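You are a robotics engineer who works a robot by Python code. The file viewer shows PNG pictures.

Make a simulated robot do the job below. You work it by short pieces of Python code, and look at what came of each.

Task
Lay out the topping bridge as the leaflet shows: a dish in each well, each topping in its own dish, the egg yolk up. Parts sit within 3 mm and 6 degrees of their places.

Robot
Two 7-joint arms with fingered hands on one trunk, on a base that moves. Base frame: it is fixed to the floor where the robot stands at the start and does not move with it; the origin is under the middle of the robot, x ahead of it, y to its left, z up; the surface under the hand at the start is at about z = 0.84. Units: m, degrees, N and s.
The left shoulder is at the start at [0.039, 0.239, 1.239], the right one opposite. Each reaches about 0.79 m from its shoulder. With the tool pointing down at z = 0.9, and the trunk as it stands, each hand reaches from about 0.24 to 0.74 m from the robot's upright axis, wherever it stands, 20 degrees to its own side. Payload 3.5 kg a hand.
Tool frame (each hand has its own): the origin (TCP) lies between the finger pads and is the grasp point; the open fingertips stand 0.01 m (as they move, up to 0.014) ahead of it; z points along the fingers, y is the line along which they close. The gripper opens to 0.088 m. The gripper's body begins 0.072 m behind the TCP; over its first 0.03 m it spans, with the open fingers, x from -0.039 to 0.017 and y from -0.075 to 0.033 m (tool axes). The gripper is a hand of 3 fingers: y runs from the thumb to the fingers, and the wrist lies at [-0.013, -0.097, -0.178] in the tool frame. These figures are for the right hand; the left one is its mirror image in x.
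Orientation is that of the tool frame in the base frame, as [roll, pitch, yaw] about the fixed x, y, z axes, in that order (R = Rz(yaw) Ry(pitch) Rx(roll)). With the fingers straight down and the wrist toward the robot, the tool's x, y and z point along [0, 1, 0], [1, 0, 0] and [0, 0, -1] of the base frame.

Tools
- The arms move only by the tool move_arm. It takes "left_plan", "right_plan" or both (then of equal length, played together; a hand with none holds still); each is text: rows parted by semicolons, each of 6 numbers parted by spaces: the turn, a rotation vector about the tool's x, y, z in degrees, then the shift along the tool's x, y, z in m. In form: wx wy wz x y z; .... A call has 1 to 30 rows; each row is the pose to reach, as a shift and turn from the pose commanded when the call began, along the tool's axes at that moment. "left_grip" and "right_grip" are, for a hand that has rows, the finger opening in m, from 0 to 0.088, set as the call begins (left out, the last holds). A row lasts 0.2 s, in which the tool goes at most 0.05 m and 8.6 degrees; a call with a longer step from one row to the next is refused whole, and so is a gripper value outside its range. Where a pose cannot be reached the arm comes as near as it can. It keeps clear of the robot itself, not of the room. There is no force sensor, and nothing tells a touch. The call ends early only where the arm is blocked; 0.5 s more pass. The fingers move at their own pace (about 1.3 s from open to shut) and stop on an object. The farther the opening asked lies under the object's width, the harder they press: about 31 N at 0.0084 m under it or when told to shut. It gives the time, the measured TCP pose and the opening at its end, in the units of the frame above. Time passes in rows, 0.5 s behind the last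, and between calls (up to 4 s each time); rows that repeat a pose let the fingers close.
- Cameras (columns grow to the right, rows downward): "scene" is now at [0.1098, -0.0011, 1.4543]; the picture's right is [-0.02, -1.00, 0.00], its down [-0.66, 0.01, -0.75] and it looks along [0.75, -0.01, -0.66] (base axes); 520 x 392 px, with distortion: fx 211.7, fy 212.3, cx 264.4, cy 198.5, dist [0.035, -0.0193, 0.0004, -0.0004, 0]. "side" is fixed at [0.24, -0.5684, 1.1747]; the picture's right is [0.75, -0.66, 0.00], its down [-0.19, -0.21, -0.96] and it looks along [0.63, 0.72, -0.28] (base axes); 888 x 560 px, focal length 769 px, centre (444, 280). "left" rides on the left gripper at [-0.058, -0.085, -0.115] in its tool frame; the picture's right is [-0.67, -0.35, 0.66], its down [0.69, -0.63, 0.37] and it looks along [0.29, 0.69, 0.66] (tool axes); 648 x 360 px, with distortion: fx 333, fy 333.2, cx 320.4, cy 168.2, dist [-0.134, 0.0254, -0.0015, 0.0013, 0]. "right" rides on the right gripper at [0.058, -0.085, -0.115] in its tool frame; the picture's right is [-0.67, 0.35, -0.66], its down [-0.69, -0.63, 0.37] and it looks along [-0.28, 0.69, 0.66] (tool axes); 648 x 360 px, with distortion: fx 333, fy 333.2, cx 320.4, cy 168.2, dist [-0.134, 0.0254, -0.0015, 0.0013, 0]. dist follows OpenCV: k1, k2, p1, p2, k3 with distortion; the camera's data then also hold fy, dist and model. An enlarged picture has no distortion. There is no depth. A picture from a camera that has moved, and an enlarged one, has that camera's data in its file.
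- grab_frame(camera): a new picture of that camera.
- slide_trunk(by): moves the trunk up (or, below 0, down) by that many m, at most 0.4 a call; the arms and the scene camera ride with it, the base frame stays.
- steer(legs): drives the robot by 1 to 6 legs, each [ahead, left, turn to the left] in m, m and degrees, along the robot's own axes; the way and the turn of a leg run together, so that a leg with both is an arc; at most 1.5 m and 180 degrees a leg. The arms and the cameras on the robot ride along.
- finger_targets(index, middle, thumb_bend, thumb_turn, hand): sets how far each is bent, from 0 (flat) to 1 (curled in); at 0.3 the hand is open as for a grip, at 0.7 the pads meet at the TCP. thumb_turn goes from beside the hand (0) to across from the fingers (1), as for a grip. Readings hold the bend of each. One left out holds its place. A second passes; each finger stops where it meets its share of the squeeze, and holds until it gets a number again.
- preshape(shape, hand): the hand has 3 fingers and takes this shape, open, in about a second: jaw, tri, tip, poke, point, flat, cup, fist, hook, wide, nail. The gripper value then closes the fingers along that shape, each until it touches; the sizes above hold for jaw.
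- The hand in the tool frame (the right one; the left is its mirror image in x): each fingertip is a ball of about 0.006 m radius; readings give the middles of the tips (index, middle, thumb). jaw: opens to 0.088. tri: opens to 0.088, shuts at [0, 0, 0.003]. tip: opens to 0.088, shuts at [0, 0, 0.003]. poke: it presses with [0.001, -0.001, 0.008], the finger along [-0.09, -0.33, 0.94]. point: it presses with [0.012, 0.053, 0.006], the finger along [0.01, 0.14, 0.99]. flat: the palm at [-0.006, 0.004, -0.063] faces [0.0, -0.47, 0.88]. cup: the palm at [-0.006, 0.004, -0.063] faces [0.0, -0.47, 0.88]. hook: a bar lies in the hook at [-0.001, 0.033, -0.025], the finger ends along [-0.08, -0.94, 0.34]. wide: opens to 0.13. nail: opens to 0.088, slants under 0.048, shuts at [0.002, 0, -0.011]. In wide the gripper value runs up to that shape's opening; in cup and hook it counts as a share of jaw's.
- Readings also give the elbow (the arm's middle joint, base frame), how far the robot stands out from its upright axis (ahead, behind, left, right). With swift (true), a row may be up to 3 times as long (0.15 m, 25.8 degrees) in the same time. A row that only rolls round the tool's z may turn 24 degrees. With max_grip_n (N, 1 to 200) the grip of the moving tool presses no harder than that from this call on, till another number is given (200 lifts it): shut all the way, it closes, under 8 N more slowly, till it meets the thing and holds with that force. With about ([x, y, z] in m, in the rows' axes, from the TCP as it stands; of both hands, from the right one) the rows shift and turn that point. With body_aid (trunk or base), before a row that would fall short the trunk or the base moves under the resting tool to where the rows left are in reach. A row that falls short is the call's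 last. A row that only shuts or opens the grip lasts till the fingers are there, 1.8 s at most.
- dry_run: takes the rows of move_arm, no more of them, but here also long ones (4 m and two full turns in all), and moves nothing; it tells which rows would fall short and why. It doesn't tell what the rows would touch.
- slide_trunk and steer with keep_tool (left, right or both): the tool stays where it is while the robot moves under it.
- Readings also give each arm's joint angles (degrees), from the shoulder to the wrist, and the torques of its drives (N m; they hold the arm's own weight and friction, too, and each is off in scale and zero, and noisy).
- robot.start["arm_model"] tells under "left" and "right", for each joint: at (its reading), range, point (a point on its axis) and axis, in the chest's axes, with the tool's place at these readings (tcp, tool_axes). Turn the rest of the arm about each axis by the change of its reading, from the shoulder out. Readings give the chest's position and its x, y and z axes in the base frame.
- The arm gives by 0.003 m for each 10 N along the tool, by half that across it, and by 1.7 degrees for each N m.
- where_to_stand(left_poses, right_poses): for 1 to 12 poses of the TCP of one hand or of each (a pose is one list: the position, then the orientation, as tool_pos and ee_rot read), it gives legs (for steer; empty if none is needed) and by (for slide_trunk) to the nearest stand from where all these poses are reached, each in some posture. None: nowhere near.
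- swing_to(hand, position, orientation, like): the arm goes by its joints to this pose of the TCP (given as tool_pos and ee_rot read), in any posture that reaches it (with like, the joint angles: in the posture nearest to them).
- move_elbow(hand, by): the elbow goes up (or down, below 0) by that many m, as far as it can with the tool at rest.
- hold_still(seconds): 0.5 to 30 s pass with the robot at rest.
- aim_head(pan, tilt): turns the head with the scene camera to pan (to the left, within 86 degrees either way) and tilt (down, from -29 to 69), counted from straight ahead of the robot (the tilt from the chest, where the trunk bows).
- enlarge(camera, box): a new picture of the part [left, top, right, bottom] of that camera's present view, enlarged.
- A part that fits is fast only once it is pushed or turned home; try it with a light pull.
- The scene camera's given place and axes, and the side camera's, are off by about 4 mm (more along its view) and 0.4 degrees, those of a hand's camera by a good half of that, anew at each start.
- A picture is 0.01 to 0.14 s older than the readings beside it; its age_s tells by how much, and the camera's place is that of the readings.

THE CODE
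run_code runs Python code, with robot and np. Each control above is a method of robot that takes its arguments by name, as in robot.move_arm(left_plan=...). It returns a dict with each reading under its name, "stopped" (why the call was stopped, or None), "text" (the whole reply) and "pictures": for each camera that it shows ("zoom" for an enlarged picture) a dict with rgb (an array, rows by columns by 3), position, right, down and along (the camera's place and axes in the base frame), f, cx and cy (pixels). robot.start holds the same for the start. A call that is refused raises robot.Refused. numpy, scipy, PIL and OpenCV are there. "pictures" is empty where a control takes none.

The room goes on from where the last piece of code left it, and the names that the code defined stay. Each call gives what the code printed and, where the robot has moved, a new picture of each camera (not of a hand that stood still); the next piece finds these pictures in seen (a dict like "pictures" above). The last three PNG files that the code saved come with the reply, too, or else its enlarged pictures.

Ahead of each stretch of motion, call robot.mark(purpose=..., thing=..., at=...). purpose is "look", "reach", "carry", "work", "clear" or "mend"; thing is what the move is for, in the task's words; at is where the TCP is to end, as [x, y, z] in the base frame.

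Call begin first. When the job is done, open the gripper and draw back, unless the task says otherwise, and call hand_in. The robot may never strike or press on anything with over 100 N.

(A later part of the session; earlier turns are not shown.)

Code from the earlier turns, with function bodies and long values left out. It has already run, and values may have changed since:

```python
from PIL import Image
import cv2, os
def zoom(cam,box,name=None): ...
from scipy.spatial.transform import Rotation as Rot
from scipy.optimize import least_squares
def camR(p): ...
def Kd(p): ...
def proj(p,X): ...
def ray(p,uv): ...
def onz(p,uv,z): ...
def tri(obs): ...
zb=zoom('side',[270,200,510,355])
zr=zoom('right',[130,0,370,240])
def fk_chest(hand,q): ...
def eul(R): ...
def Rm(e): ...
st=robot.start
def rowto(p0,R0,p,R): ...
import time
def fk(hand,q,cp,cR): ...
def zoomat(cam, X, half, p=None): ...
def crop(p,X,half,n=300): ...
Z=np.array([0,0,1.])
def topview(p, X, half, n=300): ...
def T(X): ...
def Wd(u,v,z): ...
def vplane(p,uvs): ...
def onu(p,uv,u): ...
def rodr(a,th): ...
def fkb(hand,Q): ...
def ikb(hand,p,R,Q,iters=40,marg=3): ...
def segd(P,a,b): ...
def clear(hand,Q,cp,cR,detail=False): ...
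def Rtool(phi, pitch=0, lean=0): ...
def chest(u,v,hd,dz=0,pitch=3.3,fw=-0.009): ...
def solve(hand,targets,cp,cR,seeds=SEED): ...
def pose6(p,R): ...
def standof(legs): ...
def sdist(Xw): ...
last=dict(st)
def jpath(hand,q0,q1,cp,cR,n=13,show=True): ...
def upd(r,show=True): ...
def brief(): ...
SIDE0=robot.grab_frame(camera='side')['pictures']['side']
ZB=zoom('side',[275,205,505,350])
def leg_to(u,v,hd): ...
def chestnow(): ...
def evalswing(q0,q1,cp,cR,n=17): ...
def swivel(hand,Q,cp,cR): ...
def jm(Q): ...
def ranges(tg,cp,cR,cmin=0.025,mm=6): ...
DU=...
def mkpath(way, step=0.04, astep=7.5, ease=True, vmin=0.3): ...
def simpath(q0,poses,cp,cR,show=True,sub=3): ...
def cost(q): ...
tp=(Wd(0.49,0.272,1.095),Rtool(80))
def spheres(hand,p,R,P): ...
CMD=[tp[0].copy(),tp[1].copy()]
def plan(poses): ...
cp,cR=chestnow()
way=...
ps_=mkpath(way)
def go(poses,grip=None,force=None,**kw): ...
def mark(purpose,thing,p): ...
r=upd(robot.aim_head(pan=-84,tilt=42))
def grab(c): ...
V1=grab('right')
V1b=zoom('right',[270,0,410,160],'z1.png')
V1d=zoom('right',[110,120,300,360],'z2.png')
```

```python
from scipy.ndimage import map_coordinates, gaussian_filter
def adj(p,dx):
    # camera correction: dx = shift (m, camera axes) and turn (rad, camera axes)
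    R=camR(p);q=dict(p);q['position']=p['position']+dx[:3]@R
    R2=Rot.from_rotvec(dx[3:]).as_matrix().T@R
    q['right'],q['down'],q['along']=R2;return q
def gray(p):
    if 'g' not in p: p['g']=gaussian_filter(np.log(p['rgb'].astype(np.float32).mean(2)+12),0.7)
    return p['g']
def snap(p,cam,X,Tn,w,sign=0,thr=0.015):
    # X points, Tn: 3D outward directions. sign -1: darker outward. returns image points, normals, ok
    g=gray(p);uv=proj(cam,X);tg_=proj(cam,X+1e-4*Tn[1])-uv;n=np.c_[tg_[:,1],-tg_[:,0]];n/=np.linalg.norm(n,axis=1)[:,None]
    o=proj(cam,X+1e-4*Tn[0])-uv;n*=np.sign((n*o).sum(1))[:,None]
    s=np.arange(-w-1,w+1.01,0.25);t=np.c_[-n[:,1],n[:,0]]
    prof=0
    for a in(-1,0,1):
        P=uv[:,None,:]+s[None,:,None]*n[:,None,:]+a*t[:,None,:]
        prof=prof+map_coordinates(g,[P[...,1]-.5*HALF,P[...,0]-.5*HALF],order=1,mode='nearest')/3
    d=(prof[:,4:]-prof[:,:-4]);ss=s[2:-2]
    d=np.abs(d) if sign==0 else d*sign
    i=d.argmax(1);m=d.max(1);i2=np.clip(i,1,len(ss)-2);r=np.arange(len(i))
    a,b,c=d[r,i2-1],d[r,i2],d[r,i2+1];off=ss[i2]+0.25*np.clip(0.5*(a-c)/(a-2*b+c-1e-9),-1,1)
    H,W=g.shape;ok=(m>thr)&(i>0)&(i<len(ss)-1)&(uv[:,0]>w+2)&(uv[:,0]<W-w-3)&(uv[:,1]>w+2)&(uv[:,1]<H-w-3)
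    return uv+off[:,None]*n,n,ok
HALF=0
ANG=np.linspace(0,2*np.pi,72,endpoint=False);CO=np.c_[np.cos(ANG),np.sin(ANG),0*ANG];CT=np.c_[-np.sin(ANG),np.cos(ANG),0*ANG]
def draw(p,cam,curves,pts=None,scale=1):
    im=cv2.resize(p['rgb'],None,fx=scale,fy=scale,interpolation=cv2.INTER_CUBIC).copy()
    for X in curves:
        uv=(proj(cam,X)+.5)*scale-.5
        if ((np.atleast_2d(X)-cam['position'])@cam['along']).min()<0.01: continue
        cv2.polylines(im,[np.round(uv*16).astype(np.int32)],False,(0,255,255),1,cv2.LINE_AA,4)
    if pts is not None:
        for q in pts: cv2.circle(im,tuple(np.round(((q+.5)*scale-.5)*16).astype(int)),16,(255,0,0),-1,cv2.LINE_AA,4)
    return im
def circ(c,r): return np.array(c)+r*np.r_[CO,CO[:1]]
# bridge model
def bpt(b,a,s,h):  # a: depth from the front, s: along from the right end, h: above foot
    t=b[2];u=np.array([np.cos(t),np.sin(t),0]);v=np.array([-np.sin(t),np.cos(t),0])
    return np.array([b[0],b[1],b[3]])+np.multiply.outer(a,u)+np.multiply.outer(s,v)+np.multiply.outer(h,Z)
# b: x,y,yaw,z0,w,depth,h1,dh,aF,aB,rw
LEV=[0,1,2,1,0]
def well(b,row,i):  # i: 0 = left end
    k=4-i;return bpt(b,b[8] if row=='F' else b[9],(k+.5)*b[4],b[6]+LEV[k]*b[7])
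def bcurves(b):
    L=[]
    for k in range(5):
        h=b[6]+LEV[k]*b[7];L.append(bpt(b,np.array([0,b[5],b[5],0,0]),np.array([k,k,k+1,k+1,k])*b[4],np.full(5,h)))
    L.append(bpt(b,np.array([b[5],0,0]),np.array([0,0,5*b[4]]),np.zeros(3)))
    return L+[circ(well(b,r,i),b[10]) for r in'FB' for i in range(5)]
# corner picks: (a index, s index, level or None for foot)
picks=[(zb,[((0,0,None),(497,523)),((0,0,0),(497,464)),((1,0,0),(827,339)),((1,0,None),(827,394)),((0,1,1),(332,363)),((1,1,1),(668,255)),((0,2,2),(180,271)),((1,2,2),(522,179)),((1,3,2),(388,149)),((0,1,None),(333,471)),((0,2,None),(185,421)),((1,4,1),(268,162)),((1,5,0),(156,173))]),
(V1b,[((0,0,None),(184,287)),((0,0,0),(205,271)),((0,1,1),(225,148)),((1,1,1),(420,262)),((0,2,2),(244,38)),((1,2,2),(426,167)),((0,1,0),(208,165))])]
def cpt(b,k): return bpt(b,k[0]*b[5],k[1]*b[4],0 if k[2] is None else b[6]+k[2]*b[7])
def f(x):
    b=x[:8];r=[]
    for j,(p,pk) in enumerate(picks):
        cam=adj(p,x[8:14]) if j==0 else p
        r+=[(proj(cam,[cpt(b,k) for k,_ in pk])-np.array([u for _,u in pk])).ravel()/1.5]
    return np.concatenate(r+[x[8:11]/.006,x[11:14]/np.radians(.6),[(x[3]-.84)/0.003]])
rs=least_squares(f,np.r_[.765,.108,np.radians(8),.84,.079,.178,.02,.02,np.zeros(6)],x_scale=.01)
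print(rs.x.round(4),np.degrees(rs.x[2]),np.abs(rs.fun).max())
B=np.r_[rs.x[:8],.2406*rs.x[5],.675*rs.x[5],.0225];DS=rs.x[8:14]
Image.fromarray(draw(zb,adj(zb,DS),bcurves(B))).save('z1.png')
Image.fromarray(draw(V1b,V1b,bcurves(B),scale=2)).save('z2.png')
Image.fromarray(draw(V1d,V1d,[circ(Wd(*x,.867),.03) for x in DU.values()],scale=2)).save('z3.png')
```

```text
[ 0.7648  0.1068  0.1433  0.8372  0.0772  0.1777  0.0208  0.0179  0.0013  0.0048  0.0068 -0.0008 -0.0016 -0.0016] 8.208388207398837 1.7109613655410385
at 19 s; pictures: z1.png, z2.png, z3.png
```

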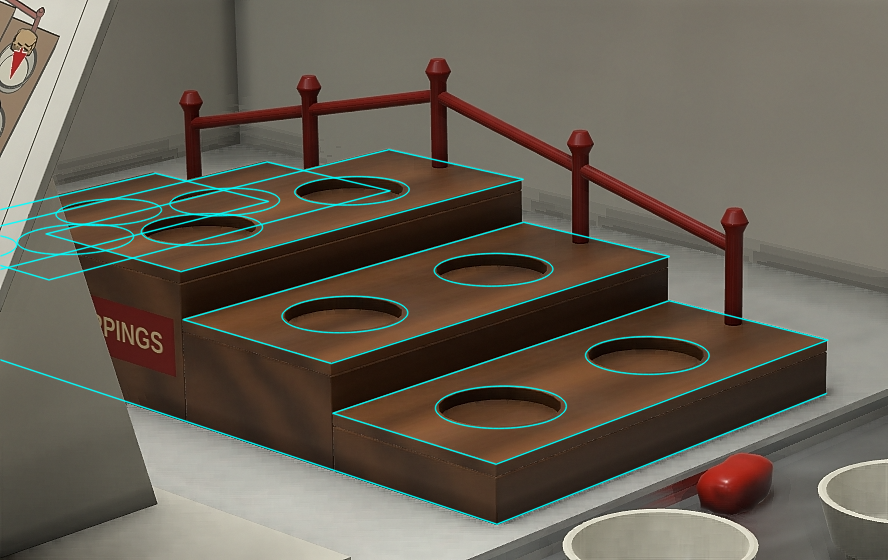

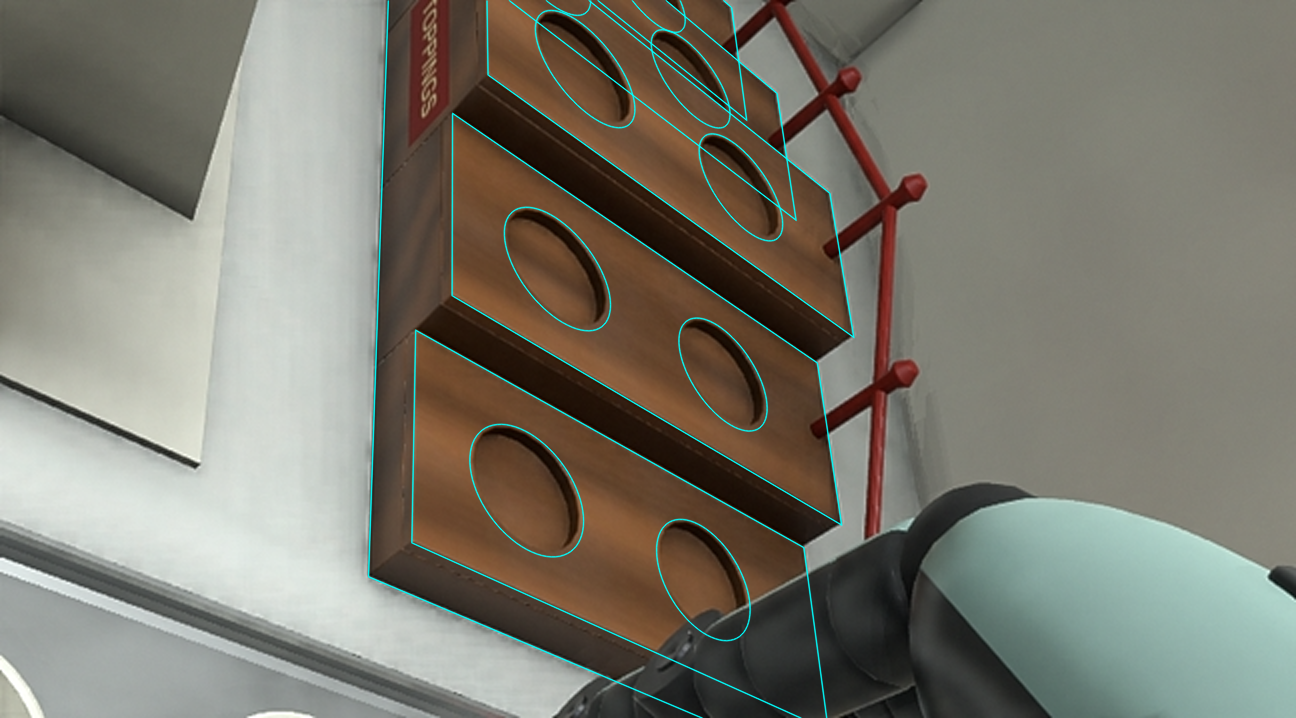

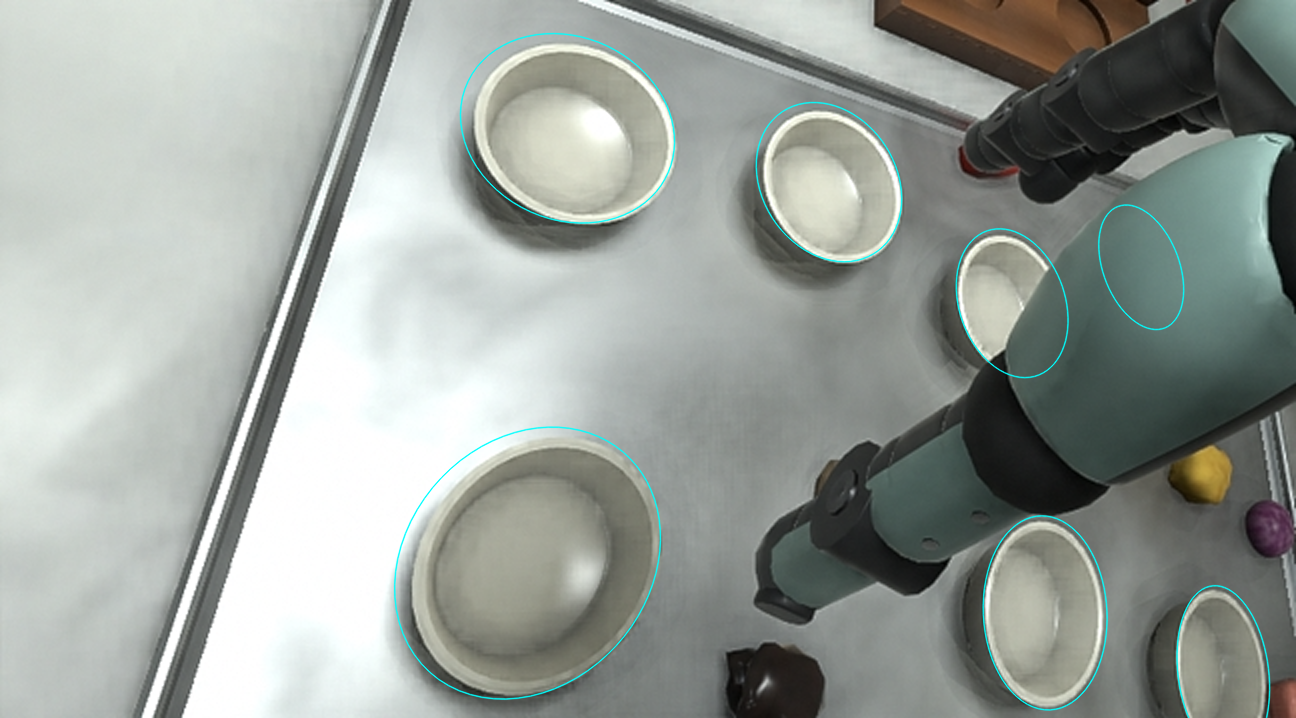

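```python
from matplotlib.path import Path as MPath
```

```text
Traceback (most recent call last):
  File "code38", line 2, in <module>
    from matplotlib.path import Path as MPath
ModuleNotFoundError: No module named 'matplotlib'
at 19 s; pictures: none, as the robot has not moved
```

```python
HALF=1
HPOLY=np.array([(230,322),(236,300),(256,280),(306,258),(321,243),(341,203),(350,196),(328,197),(302,184),(302,162),(343,130),(403,104),(442,105),(560,175),(700,130),(700,400),(500,400),(445,285),(436,258),(402,284),(352,310),(302,333),(243,347)],np.float32)
HM=np.zeros((400,700),np.uint8);cv2.fillPoly(HM,[HPOLY.astype(np.int32)],1)
RAWR={k:V1[k] for k in('f','fy','cx','cy','dist')}
def unocc(p,X):
    q=dict(p);q.update(RAWR);uv=proj(q,X);i=np.clip(uv.round().astype(int),0,[699,399]);return HM[i[:,1],i[:,0]]==0
PAR=dict(side=DS.copy(),mount=np.zeros(6),B=np.r_[B[:10],0.0207],rim=np.array([0.8645,0.0285]))
for k,x in DU.items(): PAR['d'+k]=Wd(*x,0)[:2]+np.array([0.0015,-0.001])
PRI={'side':(np.zeros(6),np.r_[.004,.004,.007,[np.radians(.5)]*3]),'mount':(np.zeros(6),np.r_[[.002]*3,[np.radians(.25)]*3])}
OBS=[]
def camof(p,cam,vid,P=None):
    P=P or PAR
    if cam=='side': return adj(p,P['side'])
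    return adj(p,P['mount']+P.get('v'+vid,0))
def feat(P,ft):
    # returns points, outward, tangent
    if ft[0]=='dish': return np.r_[P['d'+ft[1]],P['rim'][0]]+P['rim'][1]*CO,CO,CT
    if ft[0]=='well': return well(P['B'],ft[1],ft[2])+P['B'][10]*CO,CO,CT
    if ft[0]=='seat': return np.r_[P['s'+ft[1]+str(ft[2])],well(P['B'],ft[1],ft[2])[2]+P['seat'][0]]+P['rim'][1]*CO,CO,CT
    if ft[0]=='edge':
        b=P['B'];k=ft[1];h=b[6]+LEV[k]*b[7];t=np.linspace(.08,.92,16);o=np.ones(16)
        u=bpt(b,1.,0.,0.)-bpt(b,0.,0.,0.);v=np.cross(Z,u)
        if ft[2]=='front': return bpt(b,0*o,(k+t)*b[4],h*o),-np.outer(o,u),np.outer(o,v)
        if ft[2]=='back': return bpt(b,b[5]*o,(k+t)*b[4],h*o),np.outer(o,u),np.outer(o,v)
        if ft[2]=='right': return bpt(b,t*b[5],k*b[4]*o,h*o),-np.outer(o,v),np.outer(o,u)
        if ft[2]=='left': return bpt(b,t*b[5],(k+1)*b[4]*o,h*o),np.outer(o,v),np.outer(o,u)
def observe(o,wmm):
    p=o['p'];cam=camof(p,o['cam'],o['vid']);X,On,Tn=feat(PAR,o['ft'])
    dist=np.linalg.norm(X.mean(0)-cam['position']);w=max(2,int(round(wmm*1e-3/dist*p['f'])))
    sign={'dish':-1,'seat':-1,'well':1,'edge':0}[o['ft'][0]]
    uv,n,ok=snap(p,cam,X,(On,Tn),w,sign)
    if o['cam']=='right': ok&=unocc(cam,X)
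    if o['ft'][0]=='well':
        d=X.mean(0)-cam['position'];d[2]=0;d/=np.linalg.norm(d); ok&=(On@d>-0.25)|o.get('all',False)
    if 'mask' in o: ok&=o['mask']
    o['uv'],o['n'],o['ok']=uv[ok],n[ok],ok;o['sig']=max(0.6,0.12e-3/dist*p['f'])
def resid(o,P):
    X=feat(P,o['ft'])[0][o['ok']]
    if len(X)==0: return np.zeros(0)
    return ((proj(camof(o['p'],o['cam'],o['vid'],P),X)-o['uv'])*o['n']).sum(1)/o['sig']
def bundle(keys,obs=None,verbose=True):
    obs=OBS if obs is None else obs
    sz=[len(PAR[k]) for k in keys];ix=np.r_[0,np.cumsum(sz)]
    def un(x):
        P=dict(PAR)
        for i,k in enumerate(keys):P[k]=x[ix[i]:ix[i+1]]
        return P
    def f(x):
        P=un(x);r=np.concatenate([resid(o,P) for o in obs]);r=np.sign(r)*np.sqrt(np.log1p(r*r))*0.45
        pr=[(P[k]-PRI[k][0])/PRI[k][1] for k in keys if k in PRI]
        return np.concatenate([r]+pr+[(x-x0)/0.05])
    x0=np.concatenate([PAR[k] for k in keys])
    rs=least_squares(f,x0,x_scale=1e-3,max_nfev=25);PAR.update(un(rs.x))
    if verbose:
        r=np.concatenate([resid(o,PAR) for o in obs]);print('n',len(r),'median',np.median(abs(r)).round(2),'inl',(abs(r)<2).mean().round(2))
    try:
        C=np.sqrt(np.diag(np.linalg.inv(rs.jac.T@rs.jac)));return {k:C[ix[i]:ix[i+1]] for i,k in enumerate(keys)}
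    except Exception: return None
def newview(vid,s=0.0005,a=0.12): PAR['v'+vid]=np.zeros(6);PRI['v'+vid]=(np.zeros(6),np.r_[[s]*3,[np.radians(a)]*3])
newview('1');newview('0',0.002,0.3)
for k in 'ABEFG':
    OBS.append(dict(p=zoomat('right',np.r_[PAR['d'+k],.865],0.04,V1),cam='right',vid='1',ft=('dish',k)))
for k in 'ABCDEFGHJ': OBS.append(dict(p=zr,cam='right',vid='0',ft=('dish',k)))
for k in 'ABCDEFGHIJ':
    OBS.append(dict(p=(zoomat('side',np.r_[PAR['d'+k],.865],0.05,SIDE0) if k not in 'AB' else SIDE0),cam='side',vid='s',ft=('dish',k)))
V1b2=zoom('right',[275,55,390,150]);V1b3=zoom('right',[275,0,405,80])
for p,cam,vid in((ZB,'side','s'),(V1b2,'right','1'),(V1b3,'right','1')):
    for rw in'FB':
        for i in(2,3,4): OBS.append(dict(p=p,cam=cam,vid=vid,ft=('well',rw,i)))
    for k in(0,1,2):
        for e in('right','front','back'): OBS.append(dict(p=p,cam=cam,vid=vid,ft=('edge',k,e)))
keys=['side','mount','B','rim','v0','v1']+['d'+k for k in DU]
t0=time.time()
for wd,wb in((2.5,1.2),(1.0,0.7)):
    for o in OBS: observe(o,wd if o['ft'][0]=='dish' else wb)
    sg=bundle(keys)
for k in keys: print(k,(PAR[k]*1000).round(1),(sg[k]*1000).round(1))
print(time.time()-t0)
def showobs(obs,scale=1):
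    ps=[];
    for o in obs:
        if not any(o['p'] is q for q in ps): ps.append(o['p'])
    ims=[]
    for p in ps:
        oo=[o for o in obs if o['p'] is p];cam=camof(p,oo[0]['cam'],oo[0]['vid'])
        ims.append(draw(p,cam,[feat(PAR,o['ft'])[0] for o in oo],np.concatenate([o['uv'] for o in oo]),scale))
    return ims
def tile(ims,cols=2,w=648,h=360):
    ims=[cv2.resize(i,(w,h),interpolation=cv2.INTER_AREA) if i.shape[:2]!=(h,w) else i for i in ims]
    while len(ims)%cols: ims.append(np.zeros((h,w,3),np.uint8))
    return Image.fromarray(np.vstack([np.hstack(ims[i:i+cols]) for i in range(0,len(ims),cols)]))
ims=showobs(OBS);tile(ims[:6]).save('z1.png');tile(ims[6:12]).save('z2.png');tile(ims[-4:]).save('z3.png')
```

```text
n 2413 median 0.25 inl 0.99
n 2404 median 0.24 inl 1.0
side [-0.3  3.6  2.4 -1.6 -0.3 -2.4] [2.4 2.  4.5 0.4 3.3 1. ]
mount [ 0.5 -0.2 -0.8  0.9  0.2  0.5] [1.6 1.5 1.6 2.6 2.1 2.6]
B [766.1 109.3 144.1 836.7  78.  179.6  20.3  17.9  42.8 120.7  21.1] [ 2.2  2.   3.6 35.4  0.6  1.3 35.4  0.1  0.3  0.9  0.2]
rim [864.7  28.9] [2.6 0.2]
v0 [-0.4 -0.   0.  -0.4 -0.2  0.3] [1.3 1.5 1.7 2.2 2.3 2. ]
v1 [ 0.1 -0.  -0.1  0.3  0.1  0.1] [0.5 0.5 0.5 1.8 1.8 1.8]
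dA [661.3 -11.8] [1.6 1.5]
dB [747.9   7.1] [2.  1.6]
dC [836.3 -10.3] [2.5 1.8]
dD [914.  34.] [3. 2.]
dE [ 689.4 -125.2] [1.6 1.5]
dF [ 861.4 -117.2] [2.6 1.8]
dG [ 961.1 -127.5] [3.2 2. ]
dH [ 943.3 -219.3] [3.1 2.3]
dI [ 826.6 -218.8] [2.4 2. ]
dJ [ 725.5 -269.4] [1.9 2.1]
40.37533402442932
at 19 s; pictures: z1.png, z2.png, z3.png
```

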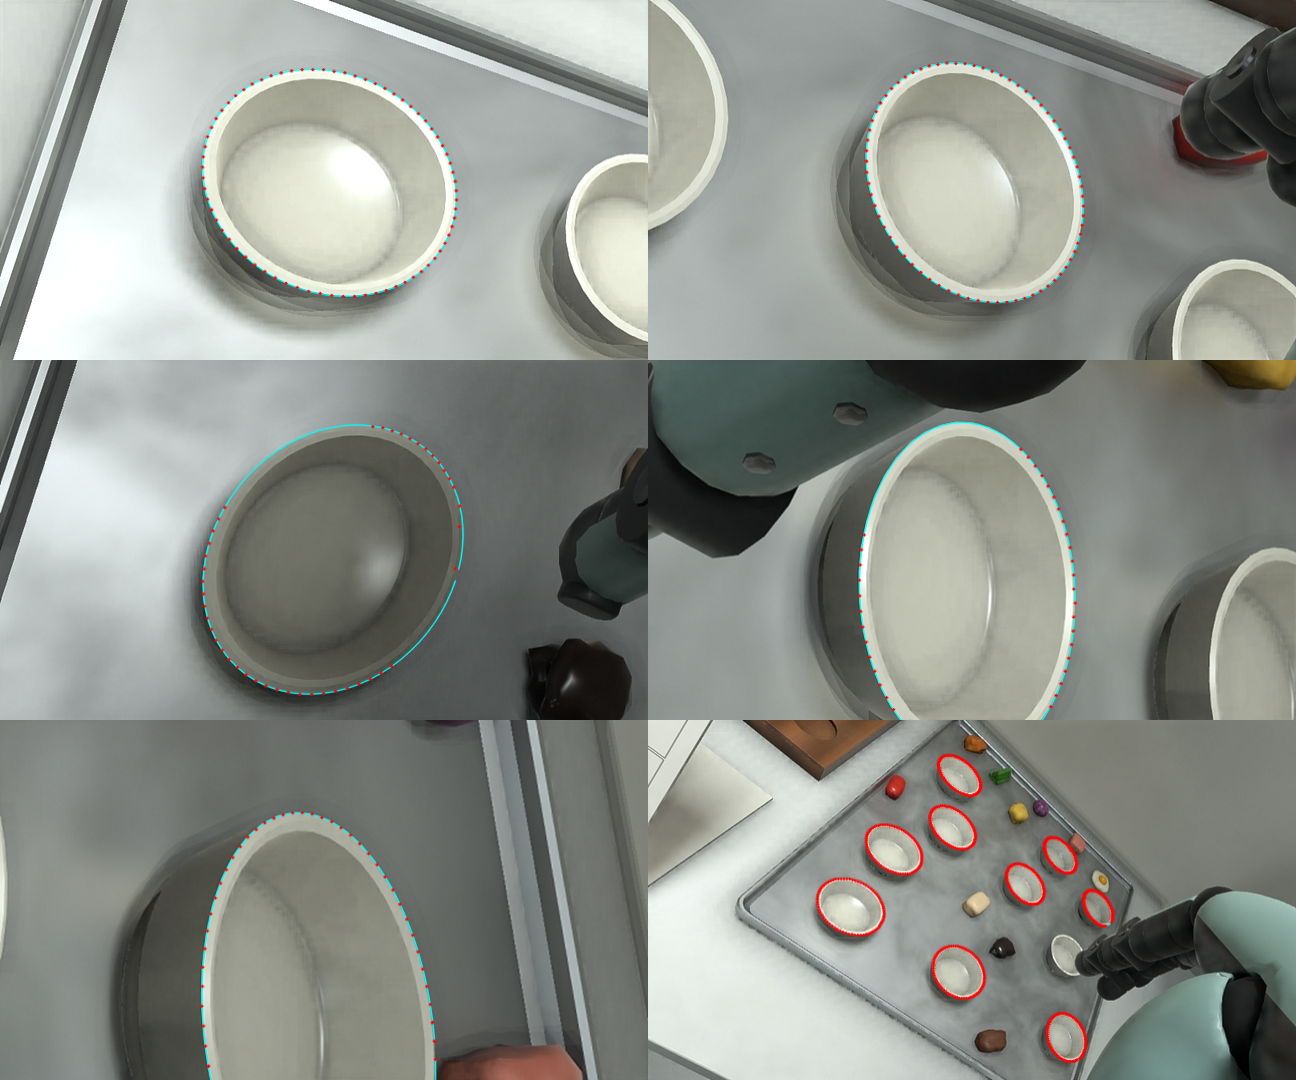

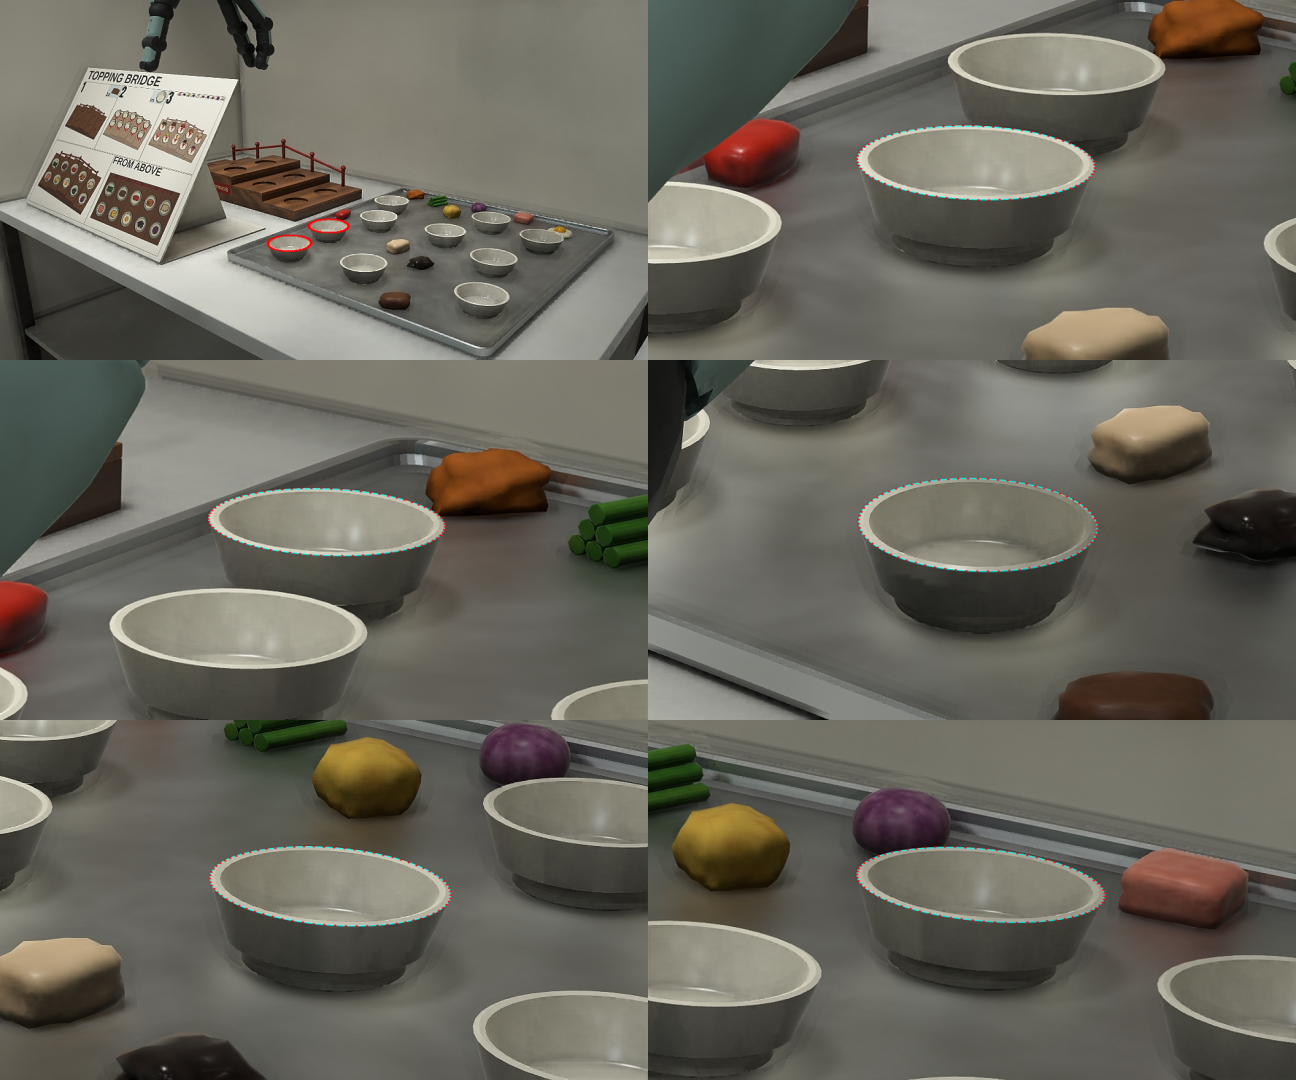

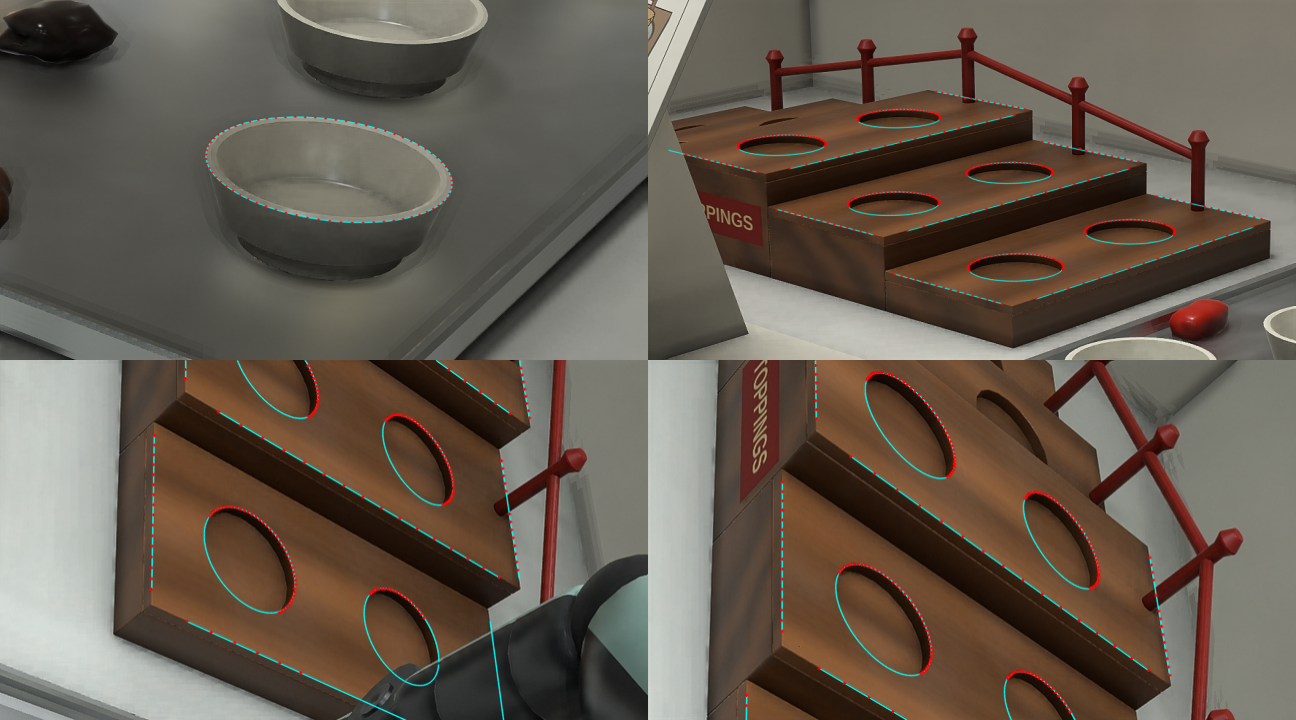

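```python
pj=zoomat('side',np.r_[PAR['dJ'],.855],0.03,SIDE0);cam=camof(pj,'side','s');cJ=np.r_[PAR['dJ'],PAR['rim'][0]]
Image.fromarray(draw(pj,cam,[circ(cJ,.029),circ(cJ,.0265),circ(cJ-Z*.019,.0245),circ(cJ-Z*.025,.02)],scale=1.6)).save('z1.png')
Image.fromarray(draw(pj,cam,[],scale=1.6)).save('z2.png')
w=well(PAR['B'],'F',4);pw=zoomat('right',w,0.03,V1);cw=camof(pw,'right','1')
pa=OBS[0]['p'];cA=np.r_[PAR['dA'],PAR['rim'][0]]
tile([draw(pw,cw,[circ(w,.0211),circ(w-Z*.005,.0211)]),pw['rgb'],draw(pa,camof(pa,'right','1'),[circ(cA,.0265),circ(cA-Z*.018,.0215)]),pa['rgb']]).save('z3.png')
```

```text
at 19 s; pictures: z1.png, z2.png, z3.png
```

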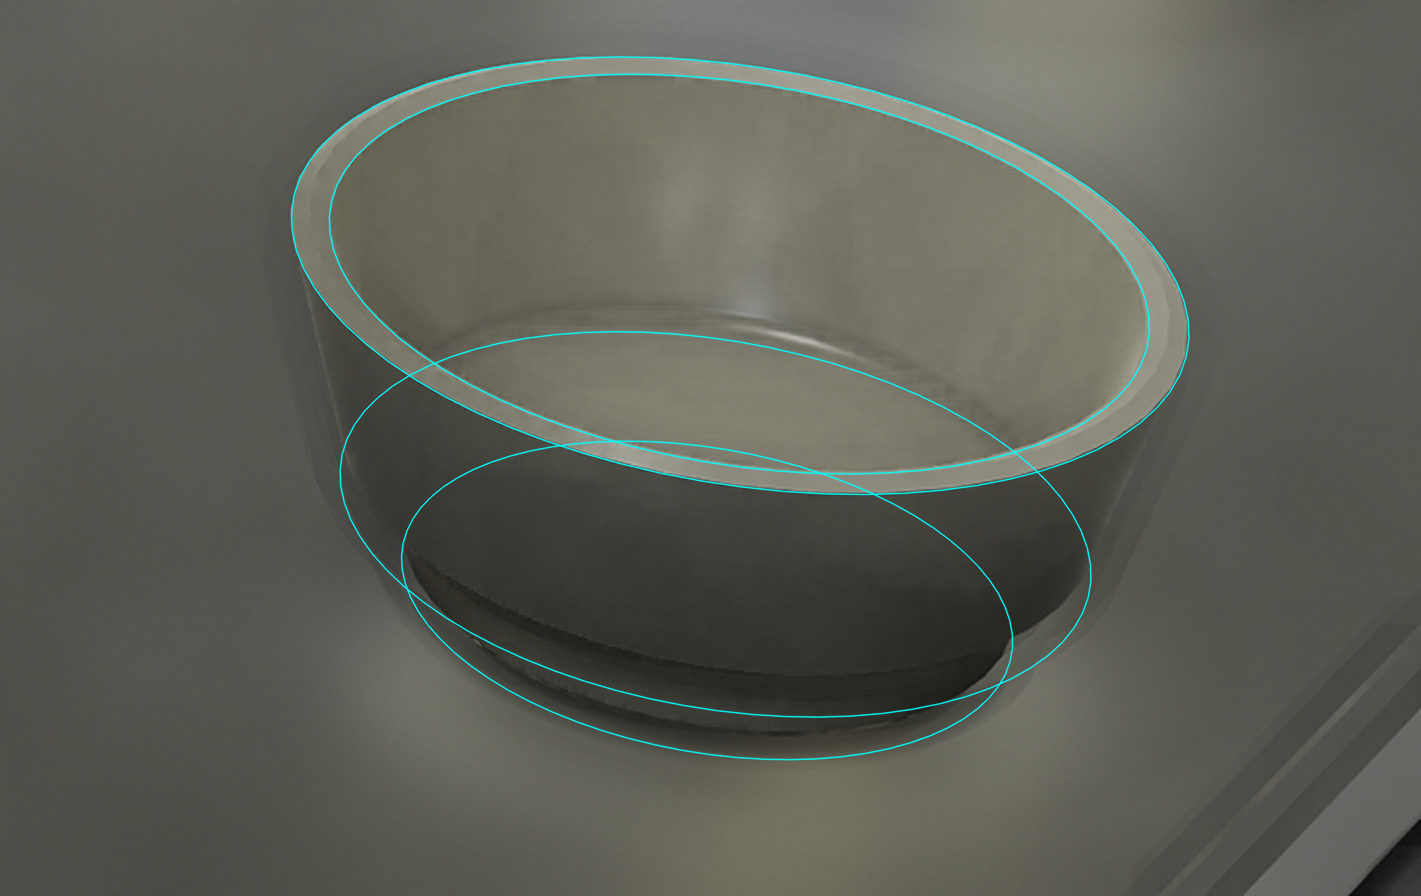

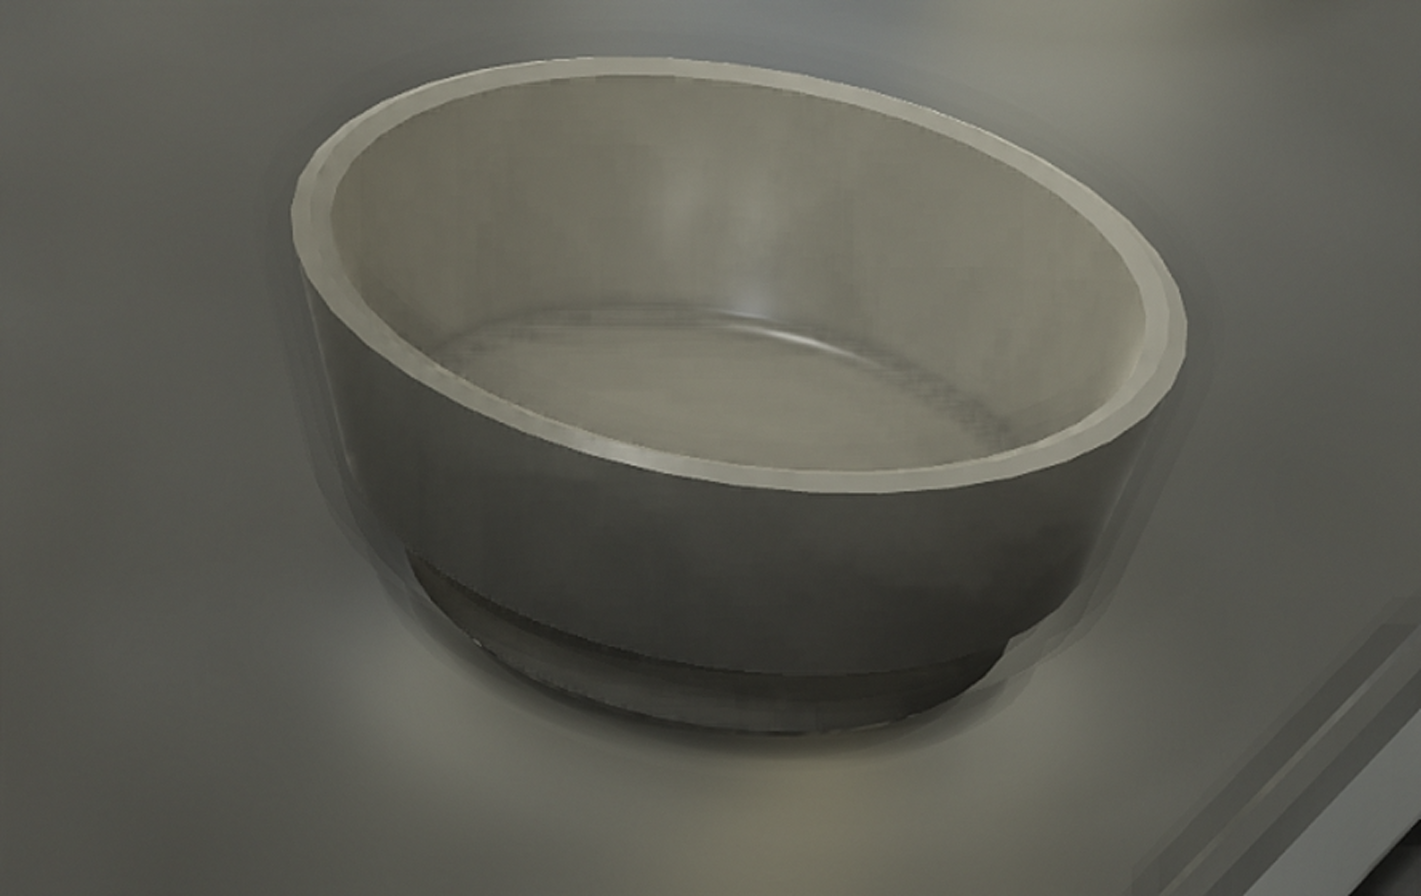

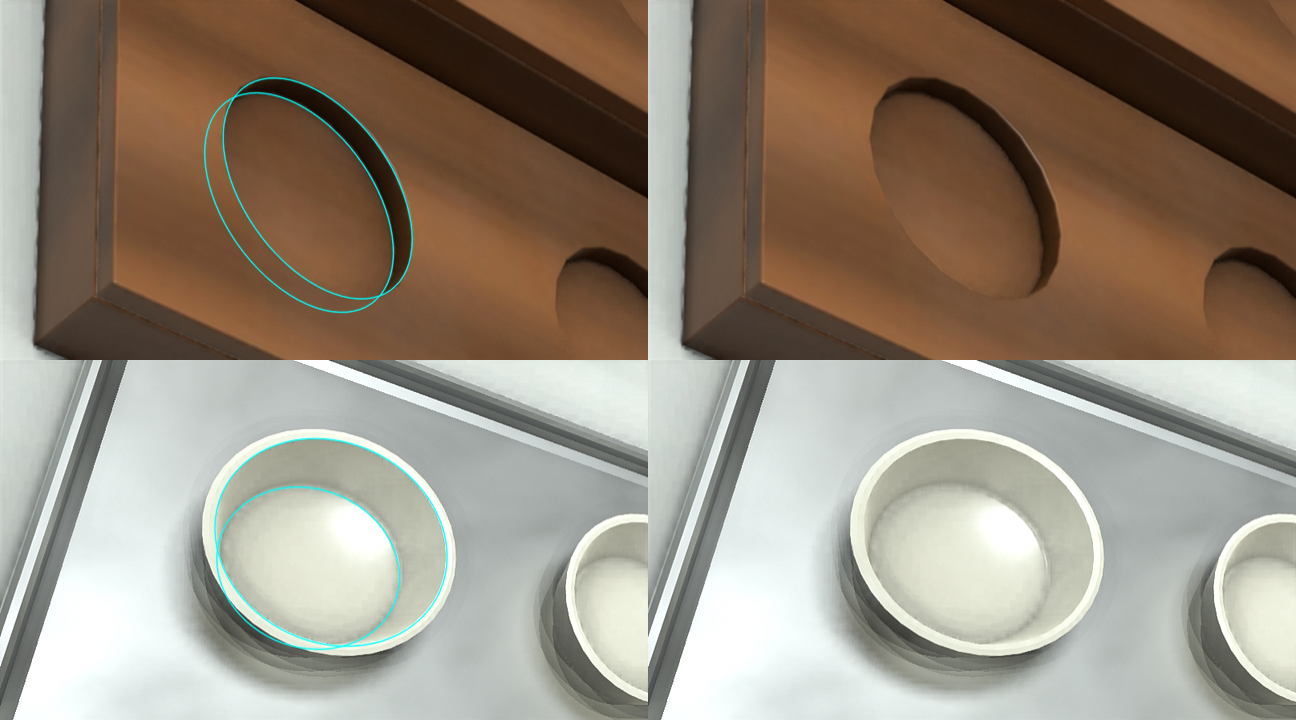

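```python
def dishp(k,dz=0): return np.r_[PAR['d'+k],PAR['rim'][0]+dz]
tgt=(dishp('E',0.035),Rtool(60))
ps_=mkpath([tuple(CMD),(dishp('E',0.07),Rtool(60)),tgt]);cp,cR=chestnow();qq=simpath(last['right_joint angles'],ps_,cp,cR)
mark('reach','dish',dishp('E',-0.002))
r=go(ps_)
V2=grab('right');newview('2')
new=[]
for k in 'EABCF':
    try: new.append(dict(p=zoomat('right',dishp(k),0.036,V2),cam='right',vid='2',ft=('dish',k)))
    except Exception as ex: print(k,ex)
tile([draw(o['p'],camof(o['p'],'right','2'),[feat(PAR,o['ft'])[0]]) for o in new]).save('z1.png')
```

```text
[ 0.675 -0.2    0.996] [ -32.    6.  105.  122.  124. -136.   11.] err 0.000 sw -60 table 0.114
[ 0.669 -0.213  0.97 ] [ -29.    3.  108.  120.  122. -137.    5.] err 0.000 sw -62 table 0.109
[ 0.665 -0.22   0.938] [ -24.    1.  111.  117.  118. -138.   -2.] err 0.000 sw -66 table 0.093
[ 0.665 -0.22   0.913] [ -19.   -0.  113.  115.  114. -139.   -7.] err 0.000 sw -69 table 0.068
[ 0.665 -0.22   0.9  ] [ -17.   -0.  115.  113.  111. -139.  -10.] err 0.000 sw -71 table 0.055
t 20.6 stop None | TCP(uvz) [ 0.6659 -0.2188  0.9009] phi 60.2 zax [ 0.002 -0.001 -1.   ] w 0.0798 | q [-16.6, -0.1, 115.2, 113.2, 111.5, -139.1, -10.0] elb [ 0.387 -0.21   0.957] chest z 1.2367
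EXTRA {"right joints allow a turn about the tool's z of": [240.0, -220.0]}
   err mm [0.7 1.1 1.2] deg [-0.  -0.1 -0.2] swivel -72 leaf 0.168 tips [[0.0043, 0.0424, 0.0047], [-0.0099, 0.0458, 0.0038], [-0.0001, -0.0458, 0.003]]
at 21 s; pictures: scene, right, side, z1.png
```

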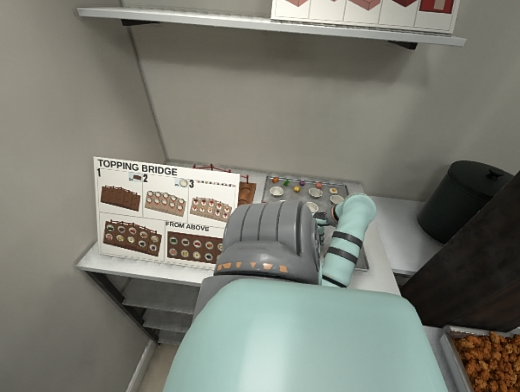

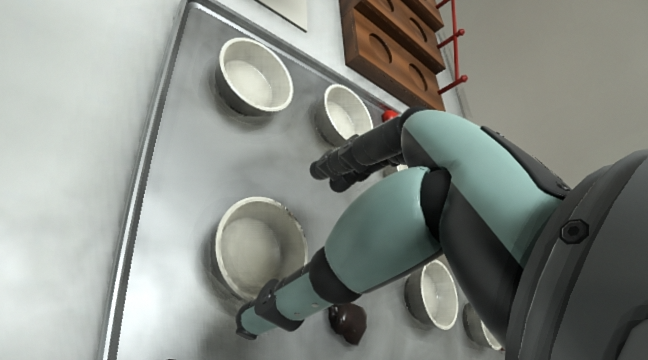

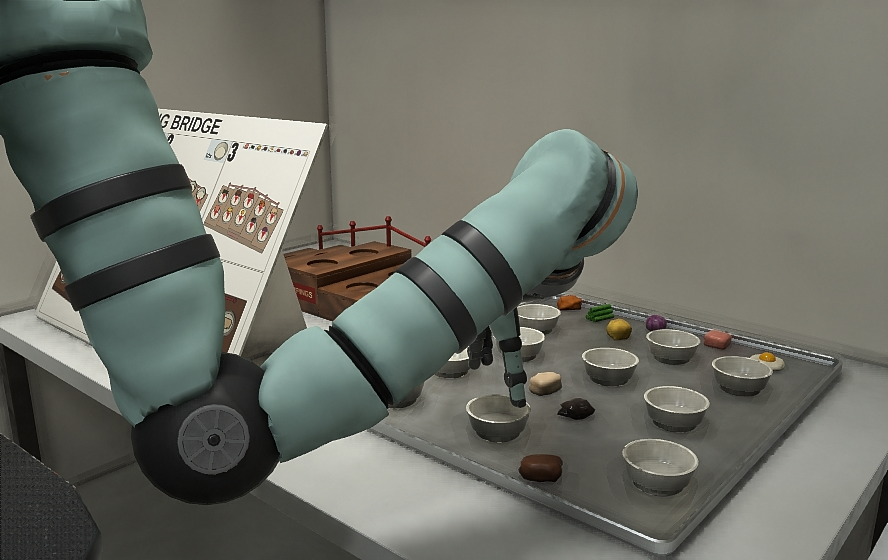

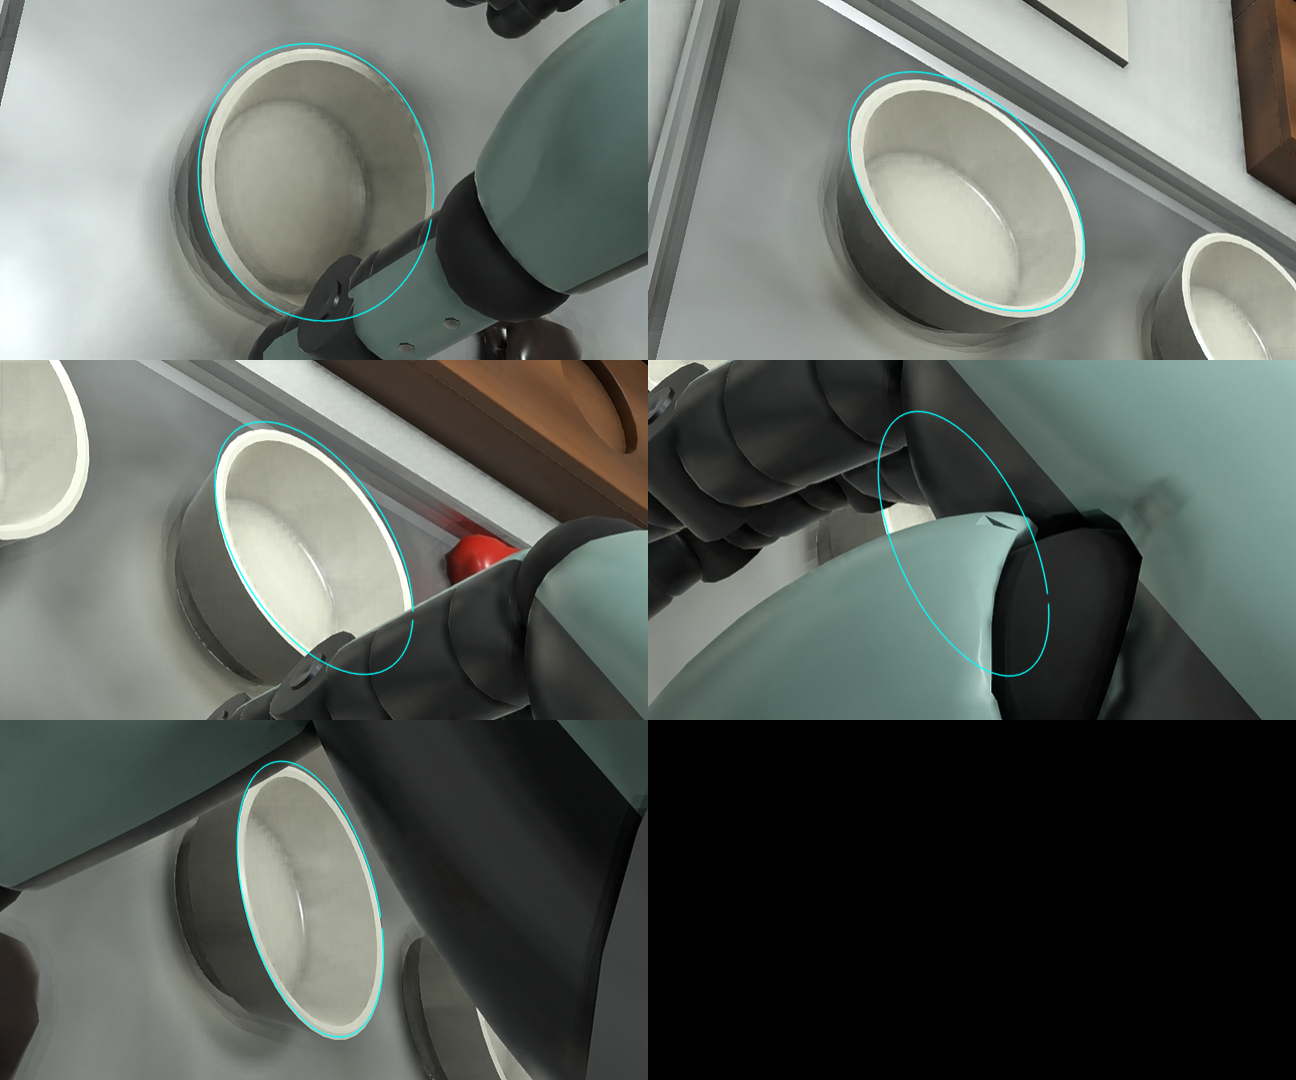

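```python
new=[o for o in new if o['ft'][1] in 'EABF']
V2b=zoom('right',[335,0,450,110])
for rw in'FB':
    for i in(3,4): new.append(dict(p=V2b,cam='right',vid='2',ft=('well',rw,i)))
for k in(0,1):
    for e in('right','front','back'): new.append(dict(p=V2b,cam='right',vid='2',ft=('edge',k,e)))
OBS+=new
for o in new: observe(o,2.0)
bundle(['v2'],new)
for o in new: observe(o,0.7)
print((PAR['v2']*1000).round(1))
keys=['side','mount','B','rim','v0','v1','v2']+['d'+k for k in DU]
sg=bundle(keys)
for k in keys: print(k,(PAR[k]*1000).round(1),(sg[k]*1000).round(1))
def tcp(): return np.array(last['right_tool_pos']),Rm(last['right_ee_rot'])
def tipsW():
    p,R=tcp();return p+np.array(last['right_fingertips'])@R.T
def ball(cam,c,r):
    d=c-cam['position'];d/=np.linalg.norm(d);a=np.cross(d,[0.3,0.1,1]);a/=np.linalg.norm(a);b=np.cross(d,a)
    A=np.r_[ANG,0];return c+r*(np.outer(np.cos(A),a)+np.outer(np.sin(A),b))
def tipviews(half=0.045,extra=[]):
    ims=[]
    for c in('side','right'):
        p=zoomat(c,tcp()[0],half);cam=adj(p,PAR['side'] if c=='side' else PAR['mount'])
        ims.append(draw(p,cam,[ball(cam,t,.006) for t in tipsW()]+extra,scale=1.5 if c=='side' else 2))
    return ims
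a,b=tipviews(0.05,[circ(dishp('E'),.029)]);Image.fromarray(a).save('z1.png');Image.fromarray(b).save('z2.png')
```

```text
n 394 median 0.29 inl 0.96
[-0.6 -1.  -1.   1.4  1.1  1.6]
n 2819 median 0.23 inl 1.0
side [ 0.7  4.   0.9 -1.6 -1.1 -2.7] [2.3 1.8 3.1 0.4 3.2 1. ]
mount [ 0.6 -0.2 -0.8  2.   0.4  0.5] [1.5 1.4 1.6 2.4 1.8 2.4]
B [767.2 110.3 145.1 836.2  78.2 180.3  19.8  18.   43.  121.2  21.1] [ 1.8  1.8  3.5 35.4  0.4  0.9 35.4  0.1  0.2  0.6  0.1]
rim [863.7  29. ] [2.1 0.1]
v0 [-0.3 -0.  -0.3 -0.8 -0.6 -0.2] [1.3 1.5 1.5 1.9 2.  1.7]
v1 [ 0.4  0.3  0.4 -0.4 -0.3 -0.6] [0.4 0.4 0.4 1.4 1.4 1.4]
v2 [-0.4 -0.3 -0.4  1.   0.4  0.8] [0.4 0.4 0.4 1.4 1.4 1.4]
dA [662.  -11.3] [1.5 1.4]
dB [749.    7.7] [1.6 1.5]
dC [837.7  -9.7] [1.9 1.7]
dD [915.6  34.9] [2.2 1.9]
dE [ 690.3 -125. ] [1.5 1.4]
dF [ 863.  -116.8] [1.9 1.7]
dG [ 963.  -127.1] [2.3 1.9]
dH [ 945.3 -219.3] [2.2 2. ]
dI [ 828.1 -218.8] [1.8 1.8]
dJ [ 726.7 -269.7] [1.6 1.7]
at 21 s; pictures: z1.png, z2.png
```

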